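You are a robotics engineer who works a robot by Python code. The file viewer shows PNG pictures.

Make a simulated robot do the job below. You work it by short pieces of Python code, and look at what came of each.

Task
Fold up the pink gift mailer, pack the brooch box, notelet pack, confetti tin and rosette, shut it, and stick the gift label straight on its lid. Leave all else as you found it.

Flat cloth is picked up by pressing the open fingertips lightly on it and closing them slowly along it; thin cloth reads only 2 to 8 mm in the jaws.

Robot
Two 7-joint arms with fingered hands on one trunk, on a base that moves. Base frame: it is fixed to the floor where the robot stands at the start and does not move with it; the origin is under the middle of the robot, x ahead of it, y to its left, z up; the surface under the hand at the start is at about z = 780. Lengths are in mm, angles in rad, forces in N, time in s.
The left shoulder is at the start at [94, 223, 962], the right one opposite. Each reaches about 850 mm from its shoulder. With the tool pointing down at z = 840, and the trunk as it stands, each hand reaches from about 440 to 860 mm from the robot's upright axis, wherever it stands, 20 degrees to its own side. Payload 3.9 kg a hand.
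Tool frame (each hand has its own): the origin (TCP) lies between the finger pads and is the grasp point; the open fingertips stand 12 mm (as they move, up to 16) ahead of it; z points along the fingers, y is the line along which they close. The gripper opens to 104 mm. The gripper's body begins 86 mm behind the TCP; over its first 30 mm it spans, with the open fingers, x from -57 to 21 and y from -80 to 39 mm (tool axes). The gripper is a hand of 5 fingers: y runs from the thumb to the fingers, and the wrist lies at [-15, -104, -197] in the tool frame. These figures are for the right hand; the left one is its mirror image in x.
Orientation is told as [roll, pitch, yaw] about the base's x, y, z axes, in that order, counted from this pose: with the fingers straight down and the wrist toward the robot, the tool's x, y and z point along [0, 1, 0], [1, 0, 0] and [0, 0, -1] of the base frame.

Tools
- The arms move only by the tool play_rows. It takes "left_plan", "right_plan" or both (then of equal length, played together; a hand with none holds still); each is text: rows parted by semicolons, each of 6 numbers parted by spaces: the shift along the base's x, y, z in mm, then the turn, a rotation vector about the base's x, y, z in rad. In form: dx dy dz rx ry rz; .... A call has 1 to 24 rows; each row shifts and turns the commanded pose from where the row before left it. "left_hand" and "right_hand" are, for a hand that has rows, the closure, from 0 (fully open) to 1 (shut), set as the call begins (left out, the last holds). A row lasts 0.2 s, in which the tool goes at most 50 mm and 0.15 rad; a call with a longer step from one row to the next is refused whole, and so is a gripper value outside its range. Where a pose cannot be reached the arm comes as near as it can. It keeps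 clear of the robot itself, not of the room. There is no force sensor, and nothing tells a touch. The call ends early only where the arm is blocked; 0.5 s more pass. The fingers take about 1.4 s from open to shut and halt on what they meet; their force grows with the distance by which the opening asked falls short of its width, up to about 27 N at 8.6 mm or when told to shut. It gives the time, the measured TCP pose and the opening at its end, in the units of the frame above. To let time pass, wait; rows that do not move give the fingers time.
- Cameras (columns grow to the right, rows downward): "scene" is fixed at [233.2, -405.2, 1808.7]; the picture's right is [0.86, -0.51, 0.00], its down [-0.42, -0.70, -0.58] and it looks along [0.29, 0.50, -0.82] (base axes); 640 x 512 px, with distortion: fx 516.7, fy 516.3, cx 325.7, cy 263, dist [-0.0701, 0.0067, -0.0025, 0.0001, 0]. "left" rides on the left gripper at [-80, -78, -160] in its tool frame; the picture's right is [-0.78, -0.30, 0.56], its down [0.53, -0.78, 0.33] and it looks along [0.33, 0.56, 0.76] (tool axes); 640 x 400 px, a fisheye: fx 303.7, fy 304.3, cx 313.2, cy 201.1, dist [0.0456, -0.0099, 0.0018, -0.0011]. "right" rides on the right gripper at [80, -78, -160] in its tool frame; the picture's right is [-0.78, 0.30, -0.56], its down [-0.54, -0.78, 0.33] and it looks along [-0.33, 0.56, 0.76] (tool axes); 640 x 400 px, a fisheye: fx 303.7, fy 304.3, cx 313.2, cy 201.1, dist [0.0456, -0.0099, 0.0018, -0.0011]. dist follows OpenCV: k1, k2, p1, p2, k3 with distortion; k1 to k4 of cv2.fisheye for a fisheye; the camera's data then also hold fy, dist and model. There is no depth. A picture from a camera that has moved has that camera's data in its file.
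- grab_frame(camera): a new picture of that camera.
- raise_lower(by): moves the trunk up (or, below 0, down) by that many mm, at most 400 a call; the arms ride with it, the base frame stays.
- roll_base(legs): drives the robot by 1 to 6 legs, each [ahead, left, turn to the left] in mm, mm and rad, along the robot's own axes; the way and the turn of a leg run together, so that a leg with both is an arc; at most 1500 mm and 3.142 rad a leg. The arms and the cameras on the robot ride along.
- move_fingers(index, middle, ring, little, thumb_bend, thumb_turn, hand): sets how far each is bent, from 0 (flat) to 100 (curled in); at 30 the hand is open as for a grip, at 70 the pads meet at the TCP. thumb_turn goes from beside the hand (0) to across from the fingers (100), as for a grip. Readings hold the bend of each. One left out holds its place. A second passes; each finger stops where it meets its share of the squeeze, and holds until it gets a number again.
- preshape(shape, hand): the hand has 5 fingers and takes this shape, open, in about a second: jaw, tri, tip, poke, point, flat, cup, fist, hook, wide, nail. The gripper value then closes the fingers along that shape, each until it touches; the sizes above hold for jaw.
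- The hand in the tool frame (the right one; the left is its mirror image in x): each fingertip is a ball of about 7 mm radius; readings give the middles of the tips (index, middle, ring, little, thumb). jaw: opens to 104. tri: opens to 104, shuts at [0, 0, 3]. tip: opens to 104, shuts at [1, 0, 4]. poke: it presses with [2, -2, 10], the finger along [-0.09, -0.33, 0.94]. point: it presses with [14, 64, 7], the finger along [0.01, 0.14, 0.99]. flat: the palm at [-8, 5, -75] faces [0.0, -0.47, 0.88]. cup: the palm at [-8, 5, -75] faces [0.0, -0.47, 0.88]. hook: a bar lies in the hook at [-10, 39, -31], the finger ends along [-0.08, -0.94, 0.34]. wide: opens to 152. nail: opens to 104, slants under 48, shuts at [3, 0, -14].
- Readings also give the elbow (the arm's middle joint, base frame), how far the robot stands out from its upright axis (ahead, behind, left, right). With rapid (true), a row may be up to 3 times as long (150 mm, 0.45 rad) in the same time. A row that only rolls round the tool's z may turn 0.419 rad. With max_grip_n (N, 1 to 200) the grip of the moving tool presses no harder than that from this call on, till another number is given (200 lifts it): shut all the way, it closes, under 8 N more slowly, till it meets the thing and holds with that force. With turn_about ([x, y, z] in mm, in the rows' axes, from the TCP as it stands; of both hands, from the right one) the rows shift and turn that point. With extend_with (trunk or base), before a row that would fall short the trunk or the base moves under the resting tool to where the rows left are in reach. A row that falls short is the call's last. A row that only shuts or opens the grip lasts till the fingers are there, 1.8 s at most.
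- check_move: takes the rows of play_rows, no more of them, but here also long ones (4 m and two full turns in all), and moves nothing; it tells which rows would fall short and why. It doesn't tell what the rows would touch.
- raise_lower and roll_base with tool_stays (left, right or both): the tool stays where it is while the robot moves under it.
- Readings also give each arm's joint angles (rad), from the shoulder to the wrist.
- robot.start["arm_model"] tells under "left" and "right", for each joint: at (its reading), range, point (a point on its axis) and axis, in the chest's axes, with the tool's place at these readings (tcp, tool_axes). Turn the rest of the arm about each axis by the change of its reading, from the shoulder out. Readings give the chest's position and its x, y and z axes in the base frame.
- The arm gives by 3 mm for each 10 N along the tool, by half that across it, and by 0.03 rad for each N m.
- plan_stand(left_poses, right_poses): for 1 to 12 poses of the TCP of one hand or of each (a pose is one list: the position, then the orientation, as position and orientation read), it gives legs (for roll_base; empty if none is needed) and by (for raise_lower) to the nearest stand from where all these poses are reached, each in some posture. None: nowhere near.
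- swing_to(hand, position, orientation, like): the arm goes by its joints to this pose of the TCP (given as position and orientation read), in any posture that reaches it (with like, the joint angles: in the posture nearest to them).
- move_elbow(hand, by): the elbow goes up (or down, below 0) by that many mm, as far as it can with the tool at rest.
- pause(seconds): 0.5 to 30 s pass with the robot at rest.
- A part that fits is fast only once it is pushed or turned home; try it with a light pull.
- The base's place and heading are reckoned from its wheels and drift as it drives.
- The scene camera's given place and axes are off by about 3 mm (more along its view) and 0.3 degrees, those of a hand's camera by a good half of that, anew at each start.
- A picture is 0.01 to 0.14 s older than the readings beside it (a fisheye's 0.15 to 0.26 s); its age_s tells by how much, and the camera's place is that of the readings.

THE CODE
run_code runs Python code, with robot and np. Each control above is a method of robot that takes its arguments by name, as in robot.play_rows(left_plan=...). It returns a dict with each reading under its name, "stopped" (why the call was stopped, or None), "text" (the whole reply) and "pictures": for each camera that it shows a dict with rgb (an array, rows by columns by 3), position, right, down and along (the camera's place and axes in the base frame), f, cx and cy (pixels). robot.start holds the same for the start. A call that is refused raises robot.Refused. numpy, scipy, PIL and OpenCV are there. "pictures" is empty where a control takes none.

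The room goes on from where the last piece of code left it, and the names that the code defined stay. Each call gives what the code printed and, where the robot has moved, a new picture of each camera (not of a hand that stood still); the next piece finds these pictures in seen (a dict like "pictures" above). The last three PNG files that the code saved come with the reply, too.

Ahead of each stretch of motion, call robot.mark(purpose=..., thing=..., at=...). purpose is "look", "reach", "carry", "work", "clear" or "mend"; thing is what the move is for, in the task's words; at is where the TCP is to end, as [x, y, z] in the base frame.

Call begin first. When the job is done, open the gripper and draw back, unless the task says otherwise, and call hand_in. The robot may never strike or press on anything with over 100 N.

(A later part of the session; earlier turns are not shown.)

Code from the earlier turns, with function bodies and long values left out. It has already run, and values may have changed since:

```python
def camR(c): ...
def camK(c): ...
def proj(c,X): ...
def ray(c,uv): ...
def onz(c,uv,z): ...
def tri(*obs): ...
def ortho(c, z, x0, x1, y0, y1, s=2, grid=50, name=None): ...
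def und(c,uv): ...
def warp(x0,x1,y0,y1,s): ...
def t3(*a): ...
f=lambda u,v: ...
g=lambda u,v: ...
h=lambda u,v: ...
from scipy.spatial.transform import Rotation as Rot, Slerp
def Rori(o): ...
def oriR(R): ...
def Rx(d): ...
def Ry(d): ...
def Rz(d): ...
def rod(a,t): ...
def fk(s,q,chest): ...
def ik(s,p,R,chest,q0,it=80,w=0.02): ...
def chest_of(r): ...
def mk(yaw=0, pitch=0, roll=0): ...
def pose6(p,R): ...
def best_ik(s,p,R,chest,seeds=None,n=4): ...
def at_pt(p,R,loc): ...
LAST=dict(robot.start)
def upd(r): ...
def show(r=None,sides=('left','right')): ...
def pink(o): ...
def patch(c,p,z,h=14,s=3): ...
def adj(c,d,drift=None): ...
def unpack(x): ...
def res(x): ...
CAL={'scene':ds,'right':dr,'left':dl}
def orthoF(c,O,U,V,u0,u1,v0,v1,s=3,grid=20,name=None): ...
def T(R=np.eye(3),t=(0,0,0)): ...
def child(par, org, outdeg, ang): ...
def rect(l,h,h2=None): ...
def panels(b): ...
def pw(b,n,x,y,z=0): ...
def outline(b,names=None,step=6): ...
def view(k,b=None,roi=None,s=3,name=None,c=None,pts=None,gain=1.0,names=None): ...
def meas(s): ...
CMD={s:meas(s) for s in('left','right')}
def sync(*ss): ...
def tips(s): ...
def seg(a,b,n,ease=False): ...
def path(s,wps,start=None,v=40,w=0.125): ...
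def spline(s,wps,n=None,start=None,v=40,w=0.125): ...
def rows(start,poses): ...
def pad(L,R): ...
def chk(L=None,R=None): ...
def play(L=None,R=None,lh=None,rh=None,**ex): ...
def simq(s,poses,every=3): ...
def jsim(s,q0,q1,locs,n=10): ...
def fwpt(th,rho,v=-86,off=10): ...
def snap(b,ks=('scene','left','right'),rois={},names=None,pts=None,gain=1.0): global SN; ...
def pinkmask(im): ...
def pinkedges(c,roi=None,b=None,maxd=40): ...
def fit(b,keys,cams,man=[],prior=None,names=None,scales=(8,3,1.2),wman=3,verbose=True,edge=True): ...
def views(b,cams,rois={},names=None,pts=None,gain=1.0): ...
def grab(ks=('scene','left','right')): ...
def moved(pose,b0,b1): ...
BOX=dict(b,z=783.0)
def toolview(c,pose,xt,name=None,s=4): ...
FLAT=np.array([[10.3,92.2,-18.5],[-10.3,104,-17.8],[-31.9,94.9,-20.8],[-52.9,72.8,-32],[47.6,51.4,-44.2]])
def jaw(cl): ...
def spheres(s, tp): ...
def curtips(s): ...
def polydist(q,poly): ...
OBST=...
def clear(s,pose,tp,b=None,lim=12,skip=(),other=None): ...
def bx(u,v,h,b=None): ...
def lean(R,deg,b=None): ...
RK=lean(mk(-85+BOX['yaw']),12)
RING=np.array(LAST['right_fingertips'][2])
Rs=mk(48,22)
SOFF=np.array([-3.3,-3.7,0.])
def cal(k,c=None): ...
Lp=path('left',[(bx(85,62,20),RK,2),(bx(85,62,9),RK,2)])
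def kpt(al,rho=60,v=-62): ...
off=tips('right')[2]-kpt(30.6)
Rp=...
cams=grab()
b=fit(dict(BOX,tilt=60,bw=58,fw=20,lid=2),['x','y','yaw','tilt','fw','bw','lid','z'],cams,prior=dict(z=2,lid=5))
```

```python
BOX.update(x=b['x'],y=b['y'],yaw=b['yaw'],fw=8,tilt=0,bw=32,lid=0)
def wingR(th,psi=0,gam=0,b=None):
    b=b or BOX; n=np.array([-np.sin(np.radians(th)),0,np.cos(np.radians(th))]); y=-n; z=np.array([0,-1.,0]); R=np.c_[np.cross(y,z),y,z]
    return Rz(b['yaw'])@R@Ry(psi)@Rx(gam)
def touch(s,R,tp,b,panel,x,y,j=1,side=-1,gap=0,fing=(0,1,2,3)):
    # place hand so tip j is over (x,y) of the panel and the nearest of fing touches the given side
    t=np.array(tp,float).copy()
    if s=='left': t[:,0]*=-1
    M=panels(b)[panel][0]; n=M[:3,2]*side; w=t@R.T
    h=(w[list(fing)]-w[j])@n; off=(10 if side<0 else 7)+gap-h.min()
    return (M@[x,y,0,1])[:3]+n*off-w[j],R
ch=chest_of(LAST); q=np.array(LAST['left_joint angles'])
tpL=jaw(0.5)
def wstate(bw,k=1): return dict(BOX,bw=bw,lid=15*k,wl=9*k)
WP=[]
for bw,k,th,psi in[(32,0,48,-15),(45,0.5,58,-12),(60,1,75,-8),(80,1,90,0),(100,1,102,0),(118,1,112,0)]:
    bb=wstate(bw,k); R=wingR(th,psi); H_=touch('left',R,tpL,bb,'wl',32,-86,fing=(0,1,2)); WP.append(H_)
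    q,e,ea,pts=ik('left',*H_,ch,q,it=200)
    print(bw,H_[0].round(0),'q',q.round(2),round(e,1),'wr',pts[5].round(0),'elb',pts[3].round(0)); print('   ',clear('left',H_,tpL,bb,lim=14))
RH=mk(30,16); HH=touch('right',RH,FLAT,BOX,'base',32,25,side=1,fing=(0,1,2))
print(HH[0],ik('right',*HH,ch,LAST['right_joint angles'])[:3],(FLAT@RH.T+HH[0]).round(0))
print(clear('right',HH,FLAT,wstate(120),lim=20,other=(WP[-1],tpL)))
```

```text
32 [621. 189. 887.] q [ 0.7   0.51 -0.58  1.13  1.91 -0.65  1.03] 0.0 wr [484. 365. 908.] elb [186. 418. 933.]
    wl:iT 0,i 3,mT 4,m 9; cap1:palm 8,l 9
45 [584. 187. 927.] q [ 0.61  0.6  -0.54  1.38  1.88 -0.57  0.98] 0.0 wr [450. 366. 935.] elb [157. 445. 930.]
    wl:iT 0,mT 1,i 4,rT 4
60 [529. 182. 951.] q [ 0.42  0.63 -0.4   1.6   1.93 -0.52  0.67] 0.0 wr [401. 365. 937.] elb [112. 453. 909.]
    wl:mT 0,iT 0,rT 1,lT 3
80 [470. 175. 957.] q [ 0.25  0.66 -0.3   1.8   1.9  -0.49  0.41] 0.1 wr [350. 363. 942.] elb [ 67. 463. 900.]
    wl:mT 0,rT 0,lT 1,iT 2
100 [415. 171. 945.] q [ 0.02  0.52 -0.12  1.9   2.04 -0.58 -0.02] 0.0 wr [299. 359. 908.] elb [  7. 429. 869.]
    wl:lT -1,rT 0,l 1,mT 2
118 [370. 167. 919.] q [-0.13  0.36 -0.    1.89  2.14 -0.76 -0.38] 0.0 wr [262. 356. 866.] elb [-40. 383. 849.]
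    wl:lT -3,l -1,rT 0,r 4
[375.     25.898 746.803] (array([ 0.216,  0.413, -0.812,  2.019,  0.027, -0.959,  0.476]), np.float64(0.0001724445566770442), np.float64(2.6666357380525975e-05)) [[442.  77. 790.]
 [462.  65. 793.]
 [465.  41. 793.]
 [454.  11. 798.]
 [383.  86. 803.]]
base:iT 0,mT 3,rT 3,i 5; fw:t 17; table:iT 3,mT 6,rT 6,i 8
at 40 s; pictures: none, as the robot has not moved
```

```python
V=dict(BOX,tilt=32,bw=32); Vf=dict(BOX,tilt=0,bw=32)
W0=touch('left',wingR(42,-6),tpL,Vf,'wl',32,-86,fing=(0,1,2),gap=8)
vdir=Rz(BOX['yaw'])[:,1]; Wpre=(W0[0]+vdir*62,W0[1]); print(Wpre[0])
R1=spline('right',[(at_pt([372,95,940],mk(48,27),RING),mk(48,27)),(at_pt([335,90,912],mk(48,26),RING),mk(48,26)),(at_pt([300,85,905],mk(46,25),RING),mk(46,25))],n=6)
L2=spline('left',[([515,125,850],RK),([540,215,915],Slerp([0,1],Rot.from_matrix([RK,Wpre[1]]))(0.5).as_matrix()),Wpre],start=CMD['left'])
R2=spline('right',[(at_pt([305,70,950],mk(42,22),RING),mk(42,22)),(at_pt([390,50,945],mk(36,12),RING),mk(36,12))],start=R1[-1],n=8)
R3=spline('right',[(at_pt([440,43,865],mk(32,12),RING),mk(32,12)),(HH[0]+[0,0,8],HH[1])],start=R2[-1],n=8)
print(len(L2))
for i,p in enumerate(L2): print(i,p[0].round(0),clear('left',p,jaw(0.93-0.43*min(1,i/5)),V,lim=10),'|',clear('left',p,tpL,Vf,lim=5) if i>len(L2)-7 else '')
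for p in R1+R2+R3: print(p[0].round(0),clear('right',p,FLAT,V,lim=6))
simq('right',R1+R2+R3); simq('left',L2)
```

```text
[622.634 250.267 883.724]
22
0 [513. 118. 835.]  | 
1 [516. 130. 856.]  | 
2 [519. 140. 867.]  | 
3 [521. 151. 878.]  | 
4 [523. 161. 887.]  | 
5 [525. 171. 895.]  | 
6 [527. 180. 901.]  | 
7 [529. 189. 906.]  | 
8 [532. 197. 910.]  | 
9 [534. 204. 913.]  | 
10 [537. 211. 915.]  | 
11 [541. 216. 915.]  | 
12 [545. 221. 915.]  | 
13 [551. 226. 914.]  | 
14 [558. 230. 913.]  | 
15 [565. 234. 911.]  | 
16 [573. 238. 909.]  | 
17 [582. 242. 906.]  | 
18 [591. 245. 902.]  | 
19 [601. 247. 897.]  | 
20 [612. 249. 891.]  | 
21 [623. 250. 884.]  | 
[315.  62. 893.] 
[298.  60. 879.] 
[282.  57. 865.] 
[264.  55. 854.] fw:iT 0,i 5
[245.  53. 849.] fw:lT -7,rT -6,r -4,mT -3
[223.  51. 847.] 
[223.  47. 867.] 
[223.  44. 885.] 
[224.  40. 895.] 
[227.  37. 899.] 
[238.  33. 902.] 
[254.  30. 904.] 
[275.  27. 905.] 
[299.  23. 906.] 
[312.  23. 888.] 
[323.  23. 870.] 
[334.  23. 852.] fw:t -2,tT 5
[344.  23. 833.] fw:t -11,tT -2
[353.  23. 814.] fw:palm -9,tT -8,t -7,base -3
[361.  24. 795.] base:iT -1,tT 1,i 1,t 5; fw:palm -15,base -13,i -4,collar -3
[368.  25. 775.] base:i -9,palm -8,iT -4,l -3; fw:palm -16,i -10,m -5,collar -5
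[375.  26. 755.] base:r -10,m -10,l -10,palm -10; fw:palm -6,m -1,r 2,l 3
2 [ 0.22  0.56 -0.88  2.45  0.17 -0.99  0.37] 0.0 0.0 elb [  57. -341.  875.] wr [171. -88. 995.]
4 [ 0.07  0.58 -0.91  2.49  0.03 -0.96  0.37] 2.3 0.1 elb [  15. -344.  871.] wr [135. -88. 980.]
5 [-0.06  0.53 -0.88  2.49 -0.04 -0.94  0.31] 13.6 0.5 elb [ -21. -332.  864.] wr [117. -84. 969.]
6 [-0.09  0.42 -0.8   2.49  0.03 -1.01  0.19] 31.5 1.0 elb [ -32. -300.  850.] wr [127. -77. 980.]
7 [-0.12  0.29 -0.72  2.49  0.07 -1.12  0.06] 46.2 1.1 elb [ -40. -260.  838.] wr [137. -69. 993.]
8 [-0.14  0.16 -0.66  2.49  0.07 -1.22 -0.05] 55.0 1.0 elb [ -49. -218.  831.] wr [ 144.  -61. 1005.]
9 [-0.14  0.03 -0.62  2.49  0.05 -1.35 -0.13] 56.3 1.6 elb [ -48. -178.  829.] wr [ 153.  -55. 1020.]
10 [-0.09 -0.06 -0.58  2.49  0.04 -1.49 -0.18] 50.3 2.3 elb [ -32. -148.  828.] wr [ 166.  -54. 1038.]
11 [-0.02 -0.11 -0.53  2.49  0.04 -1.61 -0.19] 38.6 2.3 elb [ -10. -134.  829.] wr [ 179.  -58. 1054.]
12 [ 0.04 -0.12 -0.5   2.49  0.05 -1.69 -0.17] 22.8 1.6 elb [  13. -131.  829.] wr [ 189.  -64. 1067.]
13 [ 0.09 -0.12 -0.46  2.49  0.06 -1.75 -0.16] 4.3 0.3 elb [  29. -130.  831.] wr [ 197.  -71. 1076.]
14 [ 0.06 -0.1  -0.44  2.46  0.07 -1.66 -0.17] 0.0 0.0 elb [  18. -138.  829.] wr [ 203.  -72. 1059.]
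17 [ 0.   -0.07 -0.4   2.28  0.07 -1.42 -0.18] 0.0 0.0 elb [   0. -150.  827.] wr [ 231.  -67. 1005.]
20 [-0.06 -0.03 -0.38  2.11  0.09 -1.13 -0.19] 0.0 0.0 elb [ -19. -161.  827.] wr [246. -65. 939.]
21 [-0.07 -0.03 -0.37  2.04  0.1  -1.02 -0.2 ] 0.0 0.0 elb [ -24. -163.  827.] wr [248. -64. 916.]
2 [ 1.14  0.36 -0.85  0.97  1.59 -1.48 -0.76] 0.0 0.0 elb [ 280.  367. 1020.] wr [ 563.  265. 1048.]
5 [ 1.14  0.4  -0.77  0.87  1.7  -1.52 -0.55] 0.0 0.0 elb [ 276.  383. 1025.] wr [ 573.  327. 1048.]
8 [ 1.11  0.46 -0.69  0.82  1.79 -1.51 -0.31] 0.0 0.0 elb [ 266.  401. 1021.] wr [ 568.  380. 1034.]
11 [ 1.04  0.51 -0.63  0.82  1.86 -1.45 -0.05] 0.0 0.0 elb [ 250.  417. 1008.] wr [ 553.  418. 1010.]
14 [ 0.96  0.55 -0.58  0.85  1.92 -1.33  0.23] 0.0 0.0 elb [233. 429. 993.] wr [535. 441. 985.]
17 [ 0.89  0.57 -0.56  0.89  1.94 -1.18  0.54] 0.0 0.0 elb [218. 436. 980.] wr [521. 449. 963.]
20 [ 0.85  0.58 -0.57  0.92  1.92 -1.01  0.88] 0.0 0.0 elb [210. 437. 970.] wr [511. 442. 944.]
21 [ 0.84  0.57 -0.59  0.93  1.9  -0.95  1.  ] 0.0 0.0 elb [209. 435. 968.] wr [510. 436. 938.]
at 40 s; pictures: none, as the robot has not moved
```

```python
Ra=mk(56,28)
R1=spline('right',[(at_pt([372,95,940],mk(48,27),RING),mk(48,27)),(at_pt([330,90,903],mk(51,28),RING),mk(51,28)),(at_pt([292,85,868],mk(54,28),RING),mk(54,28)),(at_pt([264,75,835],Ra,RING),Ra)],n=8)
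simq('right',R1,2)
robot.mark(purpose='work',thing='pink gift mailer base',at=[float(v) for v in bx(25,62,22)])
chk(None,R1)
r=play(None,R1)
cams=grab(('scene','left'))
b=fit(dict(BOX,tilt=32,bw=32,fw=8),['x','y','yaw','tilt','fw','bw','z'],cams,prior=dict(z=2))
views(b,cams)
```

```text
1 [ 0.27  0.55 -0.87  2.44  0.22 -1.    0.37] 0.0 0.0 elb [  72. -338.  877.] wr [ 183.  -87. 1004.]
3 [ 0.12  0.64 -0.9   2.44  0.14 -0.82  0.35] 0.0 0.0 elb [  29. -363.  884.] wr [ 155. -101.  967.]
5 [-0.01  0.72 -0.92  2.41  0.07 -0.65  0.33] 0.0 0.0 elb [  -5. -384.  897.] wr [ 128. -114.  934.]
7 [-0.12  0.79 -0.93  2.35 -0.   -0.47  0.32] 0.0 0.0 elb [ -32. -401.  913.] wr [ 105. -131.  898.]
every row is in reach
right fingertips at the last pose, as now bent (base frame): [[228.0, 99.0, 842.0], [253.0, 94.0, 840.0], [264.0, 73.0, 844.0], [270.0, 41.0, 841.0], [178.0, 76.0, 841.0]]
left at [509.3 104.9 797.6] err [-0.3 -0.5  5.6] [ 0.2 -0.5  0.1] gap 6.7 q [1.056, 0.291, -0.93, 0.99, 1.485, -1.356, -0.887]
right at [196.4  30.6 771.4] err [ 0.4 -0.2 -1.2] [ 0.5  0.2 -0.3] gap 0.0 q [-0.143, 0.787, -0.913, 2.346, -0.005, -0.457, 0.316]
{'x': 431.8, 'y': 36.1, 'yaw': 4.8, 'tilt': 20.2, 'fw': 12.8, 'bw': 20.2, 'z': 781.3} n {'scene': 381, 'left': 449} med 0.53
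at 43 s; pictures: scene, right, a.png, b.png
```

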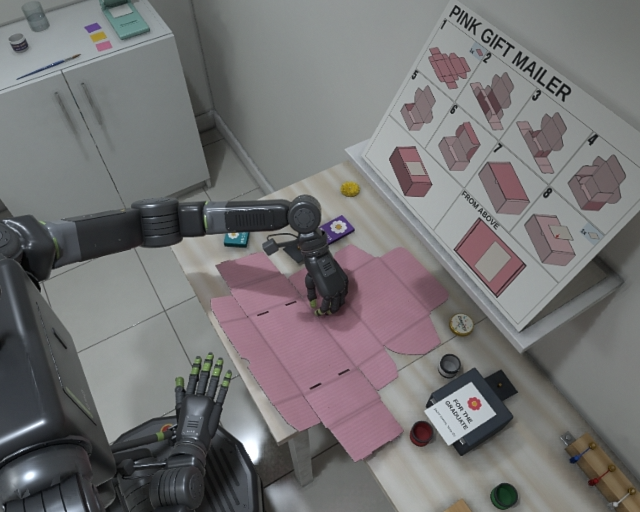

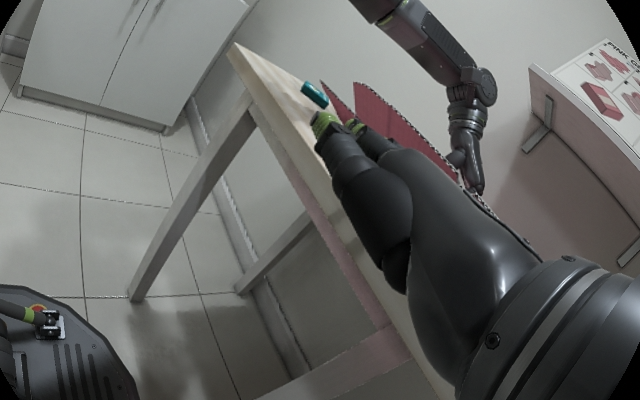

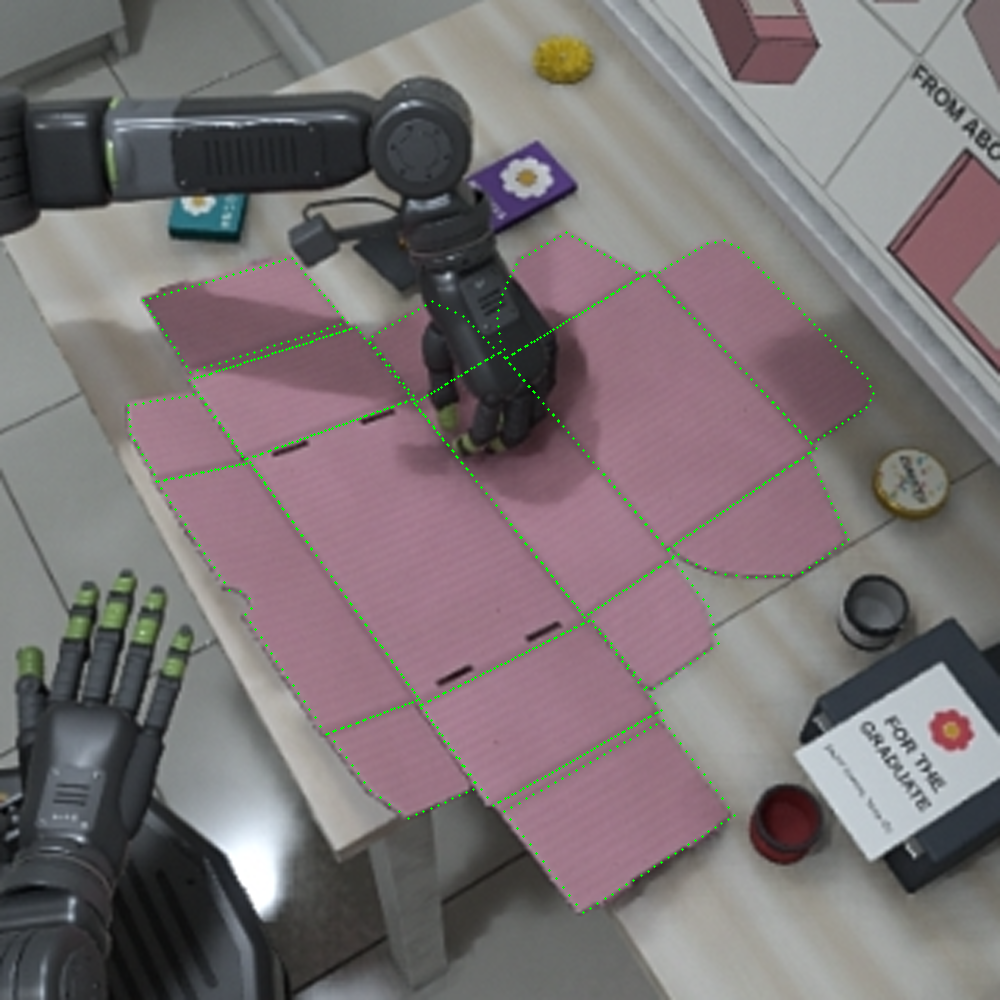

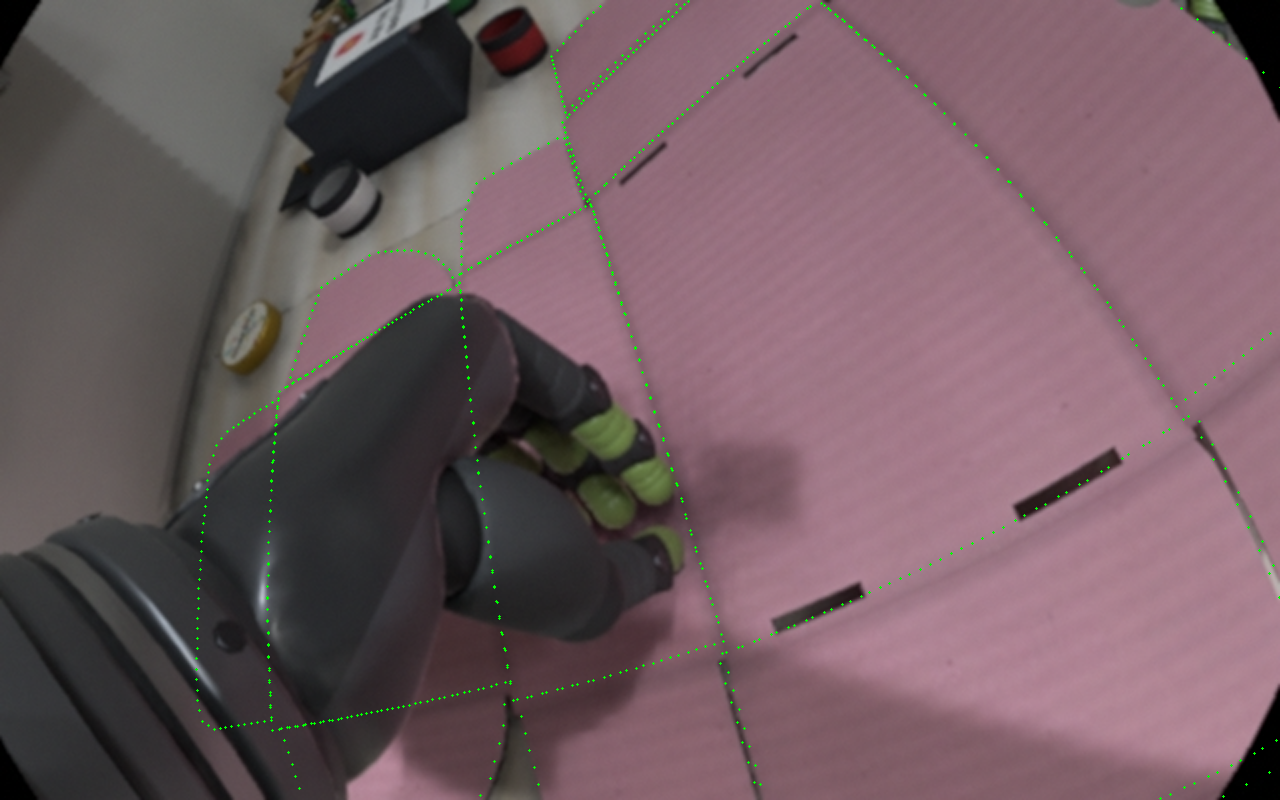

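```python
BOX.update(x=b['x'],y=b['y'],yaw=b['yaw'],fw=12.6,tilt=0,bw=20)
V=dict(BOX,tilt=20); Vf=dict(BOX)
tpO=jaw(0)
W0=touch('left',wingR(14,-4,-10),tpO,dict(Vf,lid=-3),'wl',42,-86,fing=(0,1,2),gap=5)
print(W0[0],clear('left',W0,tpO,dict(Vf,lid=-3),lim=20))
Wpre=(W0[0]+vdir*48+[0,0,6],W0[1]); print(clear('left',Wpre,tpO,Vf,lim=20))
print(ik('left',*W0,ch,[0.84,0.57,-0.59,0.93,1.9,-0.95,1.],it=200)[:3])
L1=path('left',[(bx(72,62,26),RK,1),(bx(38,62,33),RK,2),(bx(30,62,20),RK,2)])
R1=path('right',[(at_pt([266,60,835],Ra,RING),Ra,2)])
for p in L1: print(clear('left',p,jaw(0.93),V,lim=8))
r=play(L1,None)
cams=grab(('scene','left'))
b=fit(dict(BOX),['x','y','yaw','tilt','fw','bw','lid'],cams,prior=dict(z=2))
views(b,cams)
```

```text
[648.236 188.538 879.704] wl:l -3,lT -2,i -1,r -1
wl:mT 17,rT 18,iT 19
(array([ 1.155,  0.436, -0.912,  0.735,  1.691, -1.148,  1.619]), np.float64(0.011171304132113853), np.float64(0.0010847800396773398))


base:iT 8
base:iT 0,tT 1,mT 3,i 5
base:iT -7,tT -6,mT -5,i -2
left at [458.2 100.3 804.2] err [ 1.7 -0.1  1.2] [ 0.2 -0.1  0.1] gap 7.7 q [0.956, 0.405, -0.929, 1.314, 1.45, -1.346, -0.698]
right at [196.9  30.5 771.5] err [ 0.9 -0.3 -1.1] [ 0.5  0.2 -0.3] gap 0.0 q [-0.141, 0.787, -0.913, 2.346, -0.003, -0.461, 0.316]
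{'x': 431.0, 'y': 37.4, 'yaw': 4.8, 'tilt': 11.4, 'fw': 12.7, 'bw': 15.1, 'lid': 2.6} n {'scene': 385, 'left': 474} med 0.57
at 45 s; pictures: scene, left, a.png, b.png
```

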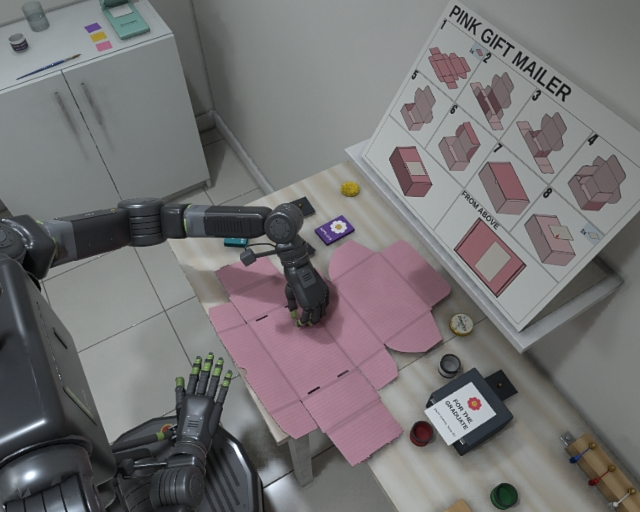

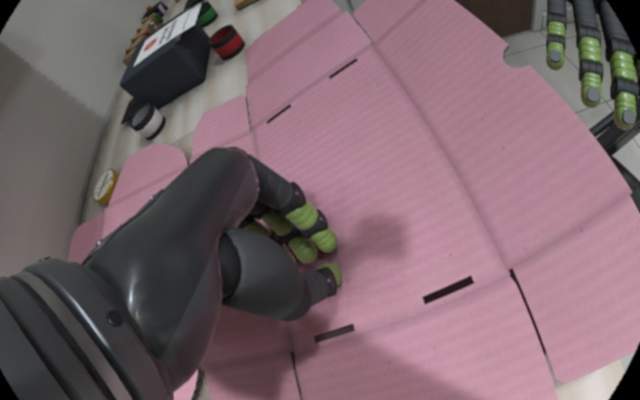

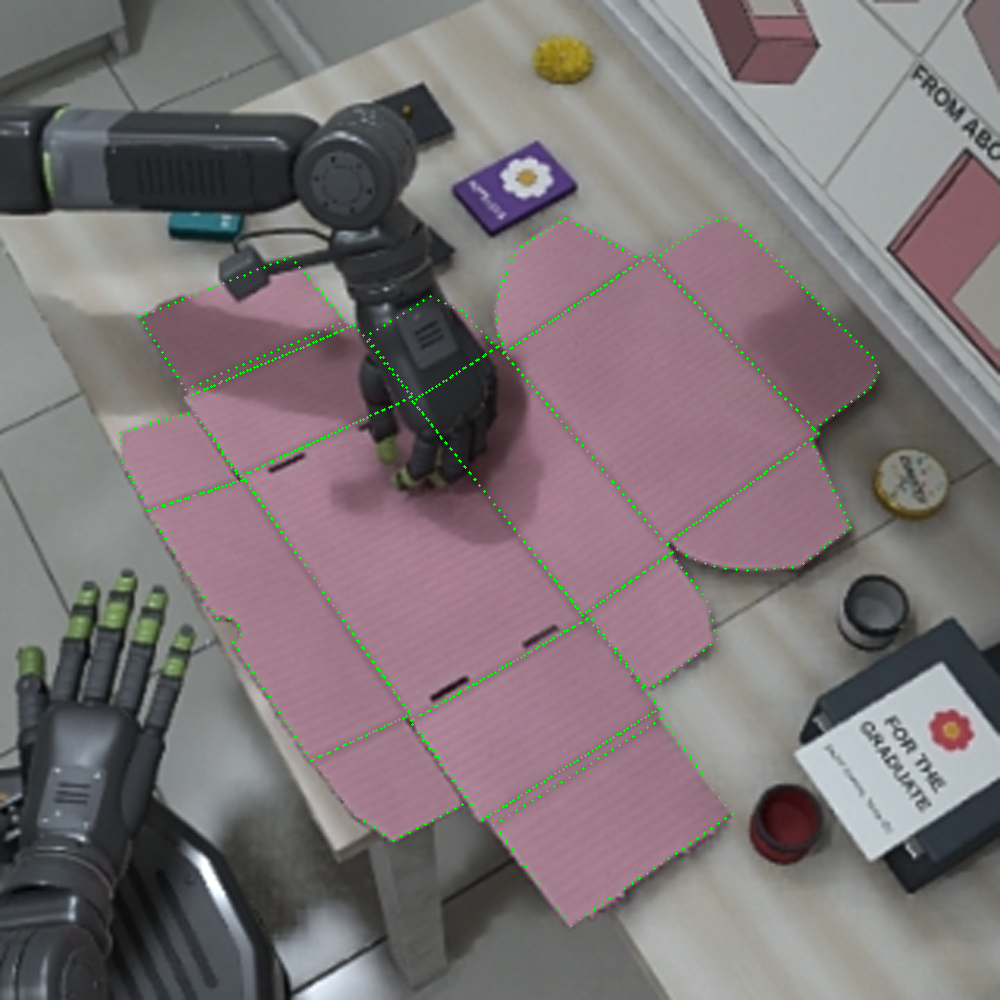

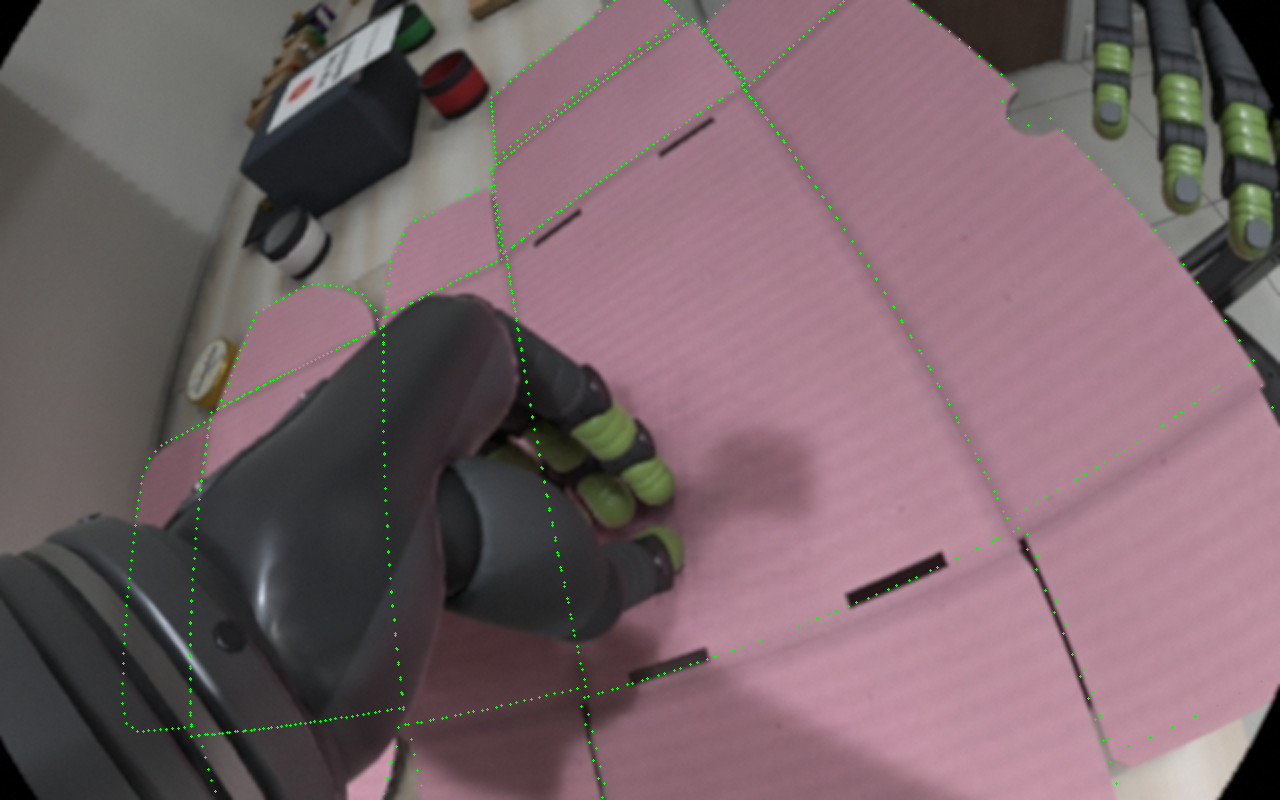

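```python
BOX.update(x=b['x'],y=b['y'],yaw=b['yaw'],fw=12.6,tilt=0,bw=17,lid=-1)
V=dict(BOX,tilt=11.4)
for th,psi,gam in[(10,-4,-4),(10,0,-8),(6,0,-8),(14,0,-6)]:
    W0=touch('left',wingR(th,psi,gam),tpO,BOX,'wl',46,-88,fing=(0,1,2,3),gap=4)
    print(th,psi,gam,W0[0].round(0),clear('left',W0,tpO,BOX,lim=15),ik('left',*W0,ch,[0.84,0.57,-0.59,0.93,1.9,-0.95,1.],it=200)[:2])
RH=mk(34,15); HH=touch('right',RH,FLAT,BOX,'base',34,-12,side=1,fing=(0,1,2))
print((FLAT@RH.T+HH[0]).round(0))
W0=touch('left',wingR(10,-4,-6),tpO,BOX,'wl',46,-88,fing=(0,1,2,3),gap=4); Wpre=(W0[0]+vdir*42+[0,0,8],W0[1])
L2=[CMD['left']]*5+spline('left',[(bx(34,75,45),RK),([505,200,905],Slerp([0,1],Rot.from_matrix([RK,Wpre[1]]))(0.42).as_matrix()),([600,232,900],Slerp([0,1],Rot.from_matrix([RK,Wpre[1]]))(0.8).as_matrix()),Wpre])
R2=spline('right',[(at_pt([278,45,872],mk(56,28),RING),mk(56,28)),(at_pt([345,15,885],mk(50,24),RING),mk(50,24)),(at_pt([440,0,850],mk(38,17),RING),mk(38,17)),(HH[0]+[0,0,-4],HH[1])],n=13)
L2,R2,n=pad(L2,R2); print(n)
for i in range(n): print(i,clear('left',L2[i],jaw(0.93*max(0,1-max(0,i-9)/7)),BOX,lim=8),'|',clear('right',R2[i],FLAT,V if i<12 else BOX,lim=6,other=(L2[i],jaw(0.93))))
simq('right',R2[:14],4); simq('left',L2,5)
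```

```text
10 -4 -4 [655. 201. 870.] wl:lT 4,l 4,r 8,i 9; note:m 9,r 12 (array([ 1.253,  0.281, -0.844,  0.265,  1.795, -1.281,  1.33 ]), np.float64(0.04052484995357705))
10 0 -8 [656. 196. 868.] wl:lT 4,l 5,r 8,i 9; note:m 12,r 14 (array([ 1.353,  0.179, -0.894,  0.055,  1.76 , -1.329,  1.219]), np.float64(8.468814629512272))
6 0 -8 [661. 196. 866.] wl:lT 4,l 5,r 9,i 12; note:m 10,r 14 (array([ 1.354,  0.183, -1.046,  0.055,  1.898, -1.379,  1.283]), np.float64(20.46443608624214))
14 0 -6 [651. 197. 871.] wl:lT 4,l 5,i 6,r 8; note:m 13,r 14 (array([ 1.23 ,  0.317, -0.863,  0.379,  1.766, -1.262,  1.316]), np.float64(0.02074652967190354))
[[445.  39. 790.]
 [466.  28. 792.]
 [470.   5. 793.]
 [462. -26. 798.]
 [386.  44. 804.]]
29
0 base:mT 7,rT 7 | 
1 base:mT 7,rT 7 | 
2 base:mT 7,rT 7 | 
3 base:mT 7,rT 7 | 
4 base:mT 7,rT 7 | 
5  | 
6  | 
7  | 
8  | 
9  | 
10  | 
11  | fw:t -2
12  | base:iT -4,mT -2,rT -1,i 1; table:iT -1,mT 1,rT 2,i 4
13  | base:iT -4,mT -2,rT -1,i 1; table:iT -1,mT 1,rT 2,i 4
14  | base:iT -4,mT -2,rT -1,i 1; table:iT -1,mT 1,rT 2,i 4
15  | base:iT -4,mT -2,rT -1,i 1; table:iT -1,mT 1,rT 2,i 4
16  | base:iT -4,mT -2,rT -1,i 1; table:iT -1,mT 1,rT 2,i 4
17  | base:iT -4,mT -2,rT -1,i 1; table:iT -1,mT 1,rT 2,i 4
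18  | base:iT -4,mT -2,rT -1,i 1; table:iT -1,mT 1,rT 2,i 4
19  | base:iT -4,mT -2,rT -1,i 1; table:iT -1,mT 1,rT 2,i 4
20  | base:iT -4,mT -2,rT -1,i 1; table:iT -1,mT 1,rT 2,i 4
21  | base:iT -4,mT -2,rT -1,i 1; table:iT -1,mT 1,rT 2,i 4
22  | base:iT -4,mT -2,rT -1,i 1; table:iT -1,mT 1,rT 2,i 4
23  | base:iT -4,mT -2,rT -1,i 1; table:iT -1,mT 1,rT 2,i 4
24  | base:iT -4,mT -2,rT -1,i 1; table:iT -1,mT 1,rT 2,i 4
25  | base:iT -4,mT -2,rT -1,i 1; table:iT -1,mT 1,rT 2,i 4
26  | base:iT -4,mT -2,rT -1,i 1; table:iT -1,mT 1,rT 2,i 4
27  | base:iT -4,mT -2,rT -1,i 1; table:iT -1,mT 1,rT 2,i 4
28  | base:iT -4,mT -2,rT -1,i 1; table:iT -1,mT 1,rT 2,i 4
3 [ 0.01  0.96 -0.83  2.47  0.2  -0.57  0.4 ] 0.0 0.0 elb [   2. -439.  952.] wr [ 139. -169.  954.]
7 [ 0.25  0.82 -0.81  2.34  0.34 -0.82  0.43] 0.0 0.0 elb [  57. -409.  926.] wr [ 211. -152.  968.]
11 [ 0.31  0.64 -0.83  2.1   0.26 -0.89  0.46] 0.0 0.0 elb [  79. -364.  894.] wr [ 258. -123.  929.]
13 [ 0.29  0.6  -0.84  2.03  0.21 -0.86  0.46] 0.0 0.0 elb [  77. -352.  885.] wr [ 263. -114.  908.]
4 [ 0.95  0.4  -0.93  1.3   1.46 -1.34 -0.71] 0.0 0.0 elb [245. 380. 973.] wr [494. 209. 995.]
9 [ 1.04  0.5  -0.8   1.21  1.63 -1.5  -0.33] 0.0 0.0 elb [ 250.  412. 1004.] wr [ 527.  299. 1050.]
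14 [ 1.07  0.54 -0.75  1.03  1.72 -1.52  0.1 ] 0.0 0.0 elb [ 249.  422. 1015.] wr [ 546.  366. 1045.]
19 [ 1.1   0.51 -0.73  0.79  1.75 -1.48  0.52] 0.0 0.0 elb [ 257.  415. 1022.] wr [ 560.  409. 1022.]
24 [ 1.18  0.44 -0.75  0.54  1.73 -1.41  0.98] 0.0 0.0 elb [ 275.  395. 1038.] wr [ 576.  425. 1010.]
28 [ 1.31  0.29 -0.77  0.13  1.71 -1.35  1.25] 0.1 0.0 elb [ 304.  346. 1071.] wr [588. 419. 995.]
at 45 s; pictures: none, as the robot has not moved
```

```python
for th,psi,gam in[(18,-14,-5),(22,-14,-5),(22,-18,-8)]:
    W0=touch('left',wingR(th,psi,gam),tpO,BOX,'wl',46,-86,fing=(0,1,2,3),gap=4)
    print(th,psi,gam,W0[0].round(0),clear('left',W0,tpO,BOX,lim=18),ik('left',*W0,ch,[0.84,0.57,-0.59,0.93,1.9,-0.95,1.],it=200)[0].round(2))
W0=touch('left',wingR(20,-14,-5),tpO,BOX,'wl',46,-86,fing=(0,1,2,3),gap=4); Wpre=(W0[0]-W0[1][:,2]*44+[0,0,8],W0[1])
mid=lambda t:Slerp([0,1],Rot.from_matrix([RK,Wpre[1]]))(t).as_matrix()
L2=[CMD['left']]*4+spline('left',[(bx(34,75,45),RK),([505,200,905],mid(0.42)),([590,232,900],mid(0.8)),Wpre],w=0.14)
L2,R2,n=pad(L2,R2); print(n,clear('left',Wpre,tpO,BOX,lim=18))
for i in range(n-8,n): print(i,clear('left',L2[i],tpO,BOX,lim=10))
chk(L2,R2)
```

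```text
18 -14 -5 [644. 200. 873.] wl:l 4,lT 4,i 4,r 5; cap1:l 7; note:m 11,r 13 [ 0.98  0.54 -0.83  0.96  1.72 -0.93  1.69]
22 -14 -5 [639. 200. 873.] wl:i 3,iT 4,l 5,lT 6; table:lT 17,r 18; cap1:l 5,r 17; note:m 11,r 12 [ 0.94  0.56 -0.81  1.02  1.71 -0.87  1.66]
22 -18 -8 [640. 198. 873.] wl:i 2,l 3,iT 4,r 4; cap1:l 5,r 15; note:m 12,r 14 [ 0.94  0.59 -0.87  1.12  1.62 -0.78  1.86]
29 wl:mT 12,rT 13,iT 17; cap1:l 7,lT 9,r 13; note:r 16
21 
22 
23 
24 
25 cap1:l 7,lT 9
26 cap1:l 7,lT 9
27 cap1:l 7,lT 9
28 cap1:l 7,lT 9
every row is in reach
left fingertips at the last pose, as now bent (base frame): [[637.0, 241.0, 875.0], [622.0, 236.0, 869.0], [607.0, 234.0, 864.0], [589.0, 241.0, 857.0], [625.0, 238.0, 895.0]]
right fingertips at the last pose, as now bent (base frame): [[447.0, 42.0, 795.0], [468.0, 28.0, 791.0], [473.0, 5.0, 793.0], [465.0, -27.0, 800.0], [393.0, 39.0, 805.0]]
at 45 s; pictures: scene
```

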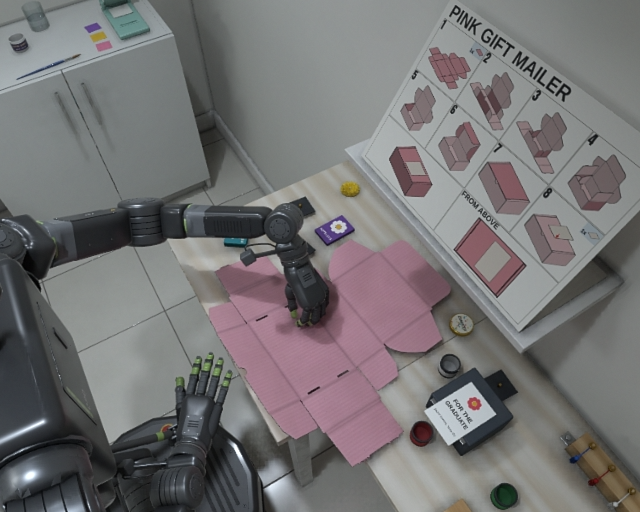

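```python
R2=[(p-[0,0,4*min(1,max(0,i-9)/4)],R) for i,(p,R) in enumerate(R2)]
robot.mark(purpose='reach',thing='pink gift mailer lid wing',at=[float(v) for v in W0[0]])
r=play(L2[:8],R2[:8])
r=play(L2[8:],R2[8:],lh=0.0)
print(tips('right').round(1),tips('left').round(1))
cams=grab()
b=fit(dict(BOX),['x','y','yaw','tilt','fw','bw','lid','wl'],cams,prior=dict(z=2,wl=4))
views(b,cams)
```

```text
left at [473.9 156.1 874.2] err [2.  1.1 1.4] [ 0.5  0.2 -0.3] gap 7.7 q [1.011, 0.501, -0.787, 1.248, 1.63, -1.473, -0.41]
right at [321.8 -24.9 818.8] err [0.8 2.1 0.2] [ 0.5  0.2 -0.2] gap 0.0 q [0.251, 0.831, -0.82, 2.346, 0.328, -0.815, 0.457]
left at [626.2 241.6 881.9] err [-0.3 -0.1 -0.1] [-0.3 -0.2 -0.2] gap 101.4 q [0.906, 0.634, -0.728, 1.065, 1.726, -0.965, 1.656]
right at [381.  -16.6 741.7] err [0.3 0.2 1.4] [ 0.5 -0.1 -0.1] gap 0.0 q [0.283, 0.609, -0.843, 2.028, 0.206, -0.836, 0.478]
[[447.1  41.8 792.6]
 [468.2  28.4 788. ]
 [472.1   4.2 790.8]
 [465.2 -26.3 797.7]
 [392.8  39.2 802.3]] [[650.6 247.3 828.9]
 [636.8 240.6 822.7]
 [621.1 238.9 816.1]
 [599.9 251.3 813.9]
 [607.5 233.6 938.9]]
{'x': 431.1, 'y': 39.0, 'yaw': 4.5, 'tilt': -0.1, 'fw': 12.7, 'bw': 19.2, 'lid': -0.7, 'wl': -1.7} n {'scene': 405, 'left': 319, 'right': 450} med 0.74
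at 52 s; pictures: scene, right, left, a.png, b.png, c.png
```

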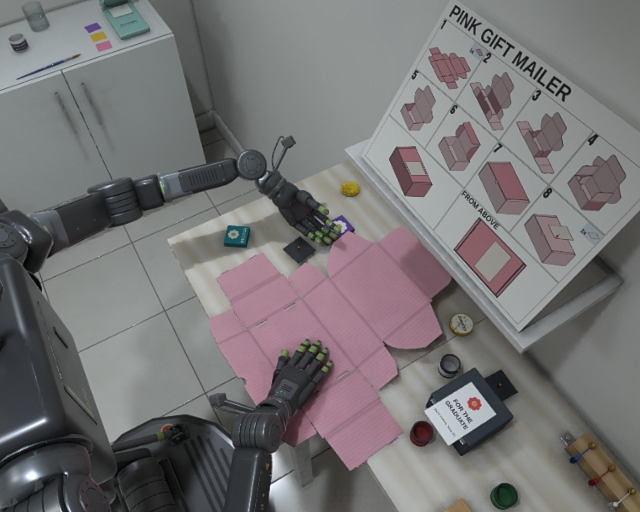

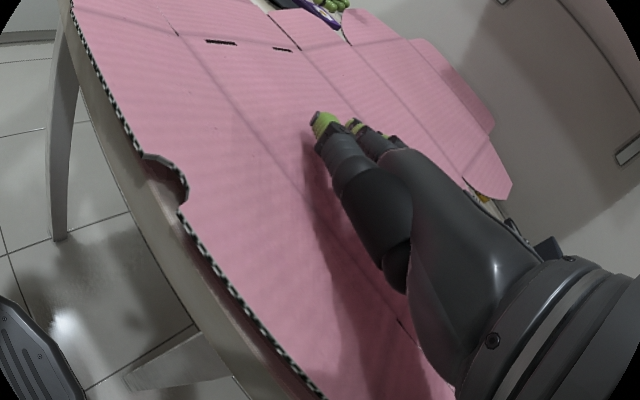

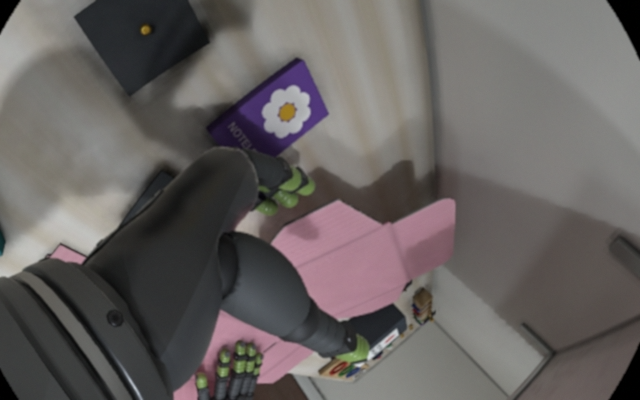

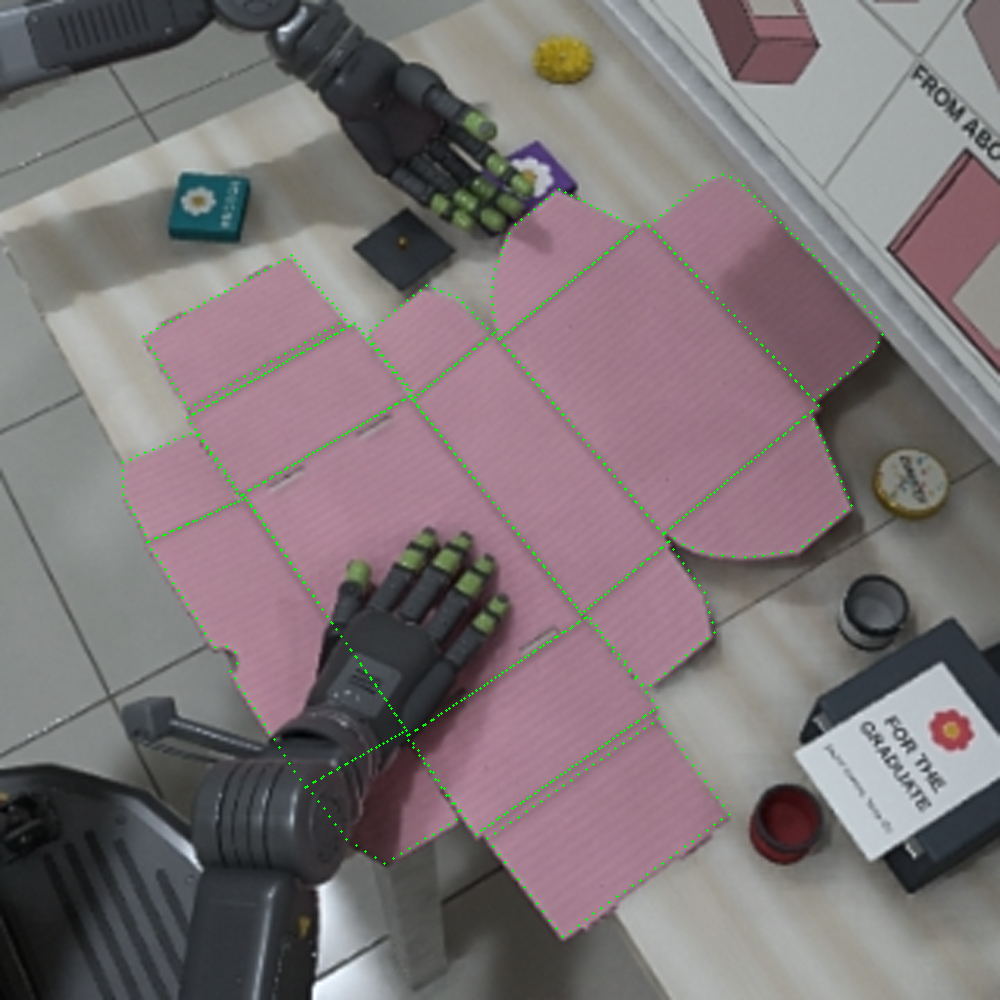

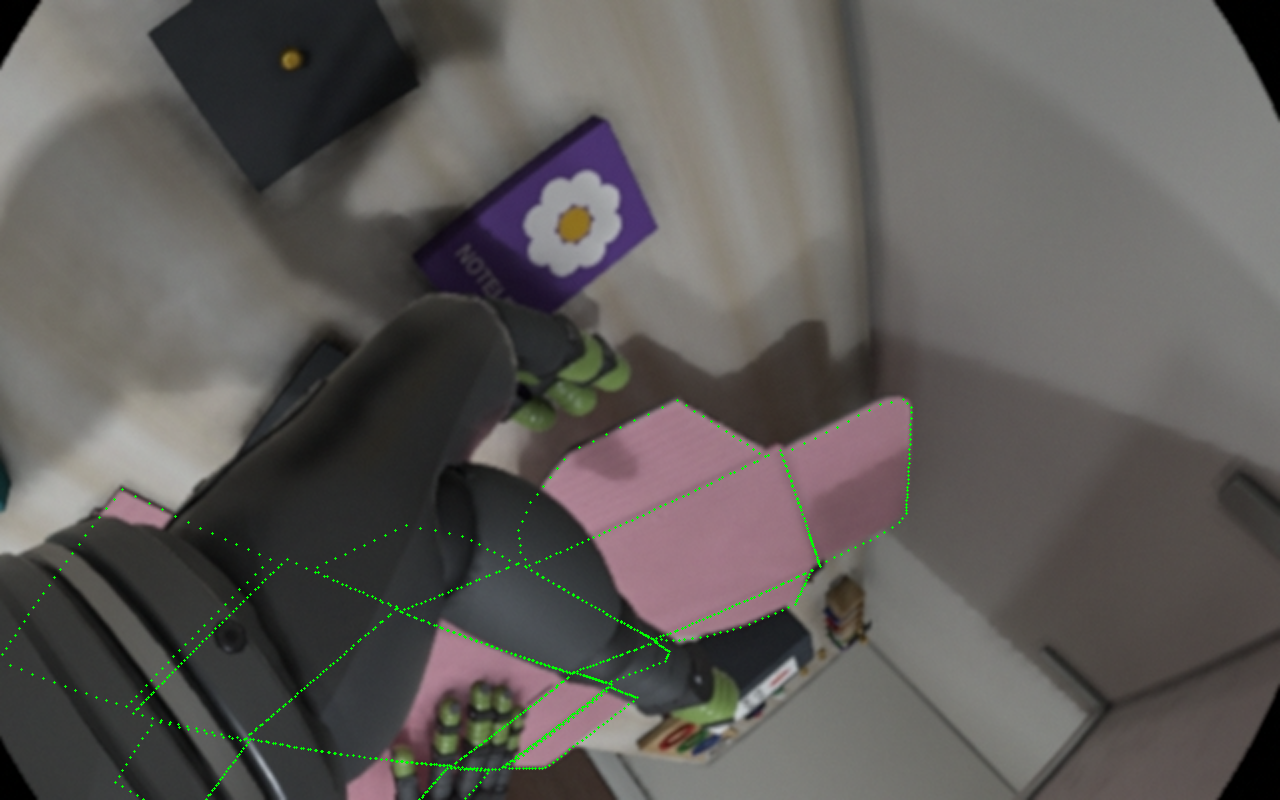

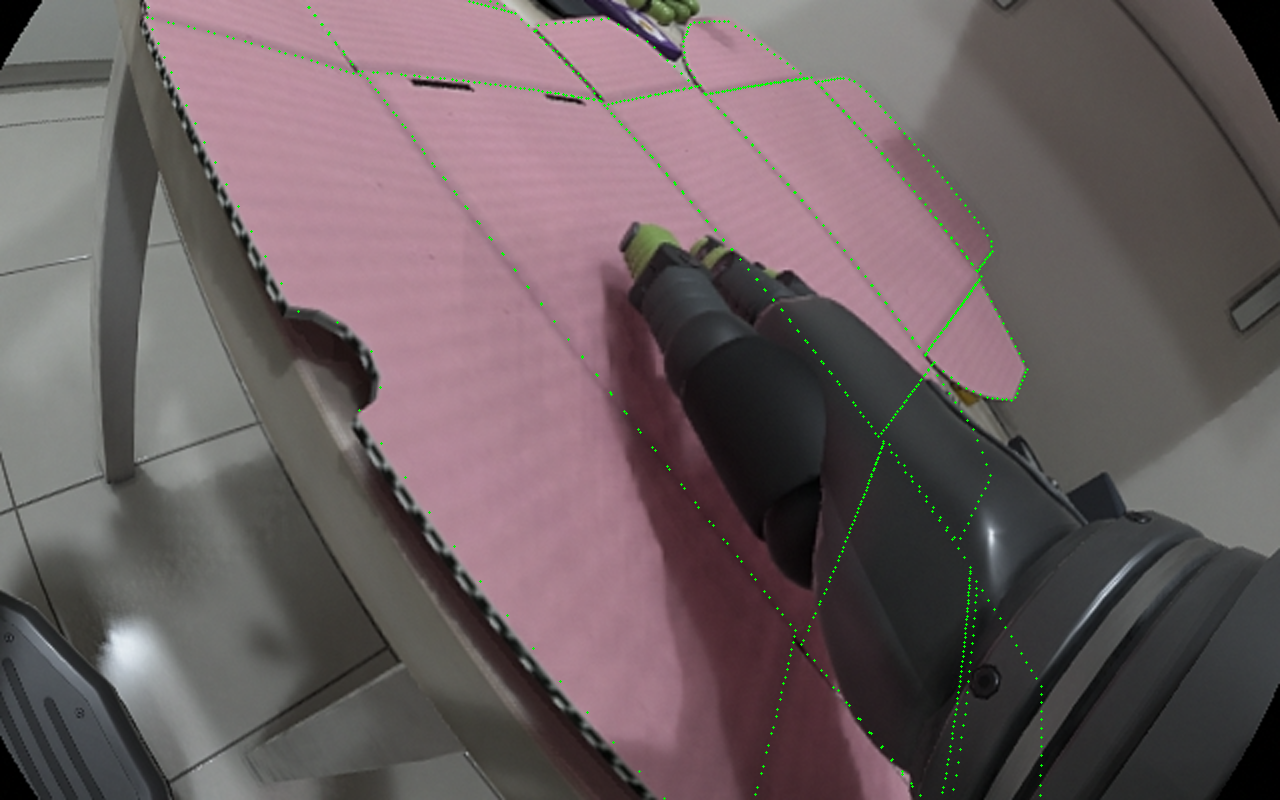

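```python
BOX.update(x=b['x'],y=b['y'],yaw=b['yaw'],bw=19.2,lid=-0.7,wl=-1)
tpL=jaw(0.45)
W0=touch('left',wingR(20,-14,-5),tpO,BOX,'wl',44,-82,fing=(0,1,2,3),gap=3)
def wstate(bw,k=1): return dict(BOX,bw=bw,lid=8*k,wl=5*k)
A=[W0]+[touch('left',wingR(th,psi,gam),tpO,wstate(bw,k),'wl',44,-82,fing=(0,1,2,3)) for bw,k,th,psi,gam in[(24,0.3,27,-13,-6),(30,0.7,36,-12,-8)]]
for p,bb in zip(A,[BOX,wstate(24,.3),wstate(30,.7)]): print(p[0].round(0),clear('left',p,tpO,bb,lim=10))
Bp=[]
for bw,th,psi,xw in[(36,44,-11,40),(48,56,-9,36),(62,70,-6,33),(76,83,-3,32),(90,94,0,32),(104,102,0,32),(118,108,0,32),(130,110,0,32)]:
    H_=touch('left',wingR(th,psi,-6),tpL,wstate(bw),'wl',xw,-82,fing=(0,1,2,3)); Bp.append(H_)
    print(bw,H_[0].round(0),clear('left',H_,tpL,wstate(bw),lim=10,other=(meas('right'),FLAT)),'|',clear('right',meas('right'),FLAT,wstate(bw),lim=15,skip=('base','table')))
robot.mark(purpose='work',thing='pink gift mailer back wall',at=[float(v) for v in Bp[-2][0]])
Lp=path('left',[(A[0][0],A[0][1],3),A[1],A[2]],v=20)
r=play(Lp,path('right',[(CMD['right'][0]-[0,0,4.5],None,2)]))
cams=grab()
b=fit(wstate(30,.7),['x','y','yaw','tilt','bw','lid','wl'],cams)
views(b,cams)
```

```text
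[638. 198. 878.] wl:i 2,l 3,lT 3,r 4; cap1:l 8
[624. 197. 898.] wl:lT 0,l 1,i 1,r 2
[607. 193. 915.] wl:lT 0,l 1,i 1,r 2
36 [601. 193. 914.] wl:lT 0,mT 1,iT 1,rT 1 | fw:t 11
48 [572. 186. 934.] wl:lT 0,mT 1,iT 1,rT 1 | fw:t 11
62 [534. 180. 949.] wl:lT 0,mT 0,iT 1,rT 1 | fw:t 11
76 [493. 175. 955.] wl:lT 0,mT 1,iT 1,rT 1 | fw:t 11
90 [454. 172. 952.] wl:lT 0,l 2,rT 2,mT 2 | fw:t 11
104 [417. 169. 943.] wl:lT 0,l 2,rT 4,mT 6 | fw:t 11
118 [384. 167. 928.] wl:lT 0,l 2,rT 6,r 9 | fw:t 11
130 [359. 165. 912.] wl:lT 0,l 2,rT 8 | fw:t 11
left at [607.2 195.  916.4] err [0.6 1.6 1.3] [-0.2  0.  -0.3] gap 100.8 q [0.834, 0.7, -0.78, 1.386, 1.543, -0.705, 1.756]
right at [382.1 -16.6 737.1] err [1.4 0.2 1.3] [ 0.7 -0.6 -0.2] gap 0.0 q [0.269, 0.606, -0.841, 2.016, 0.187, -0.81, 0.48]
{'x': 431.8, 'y': 40.0, 'yaw': 4.4, 'tilt': 0.2, 'bw': 33.5, 'lid': 1.5, 'wl': 3.8} n {'scene': 397, 'left': 313, 'right': 494} med 0.74
at 54 s; pictures: scene, right, left, a.png, b.png, c.png
```

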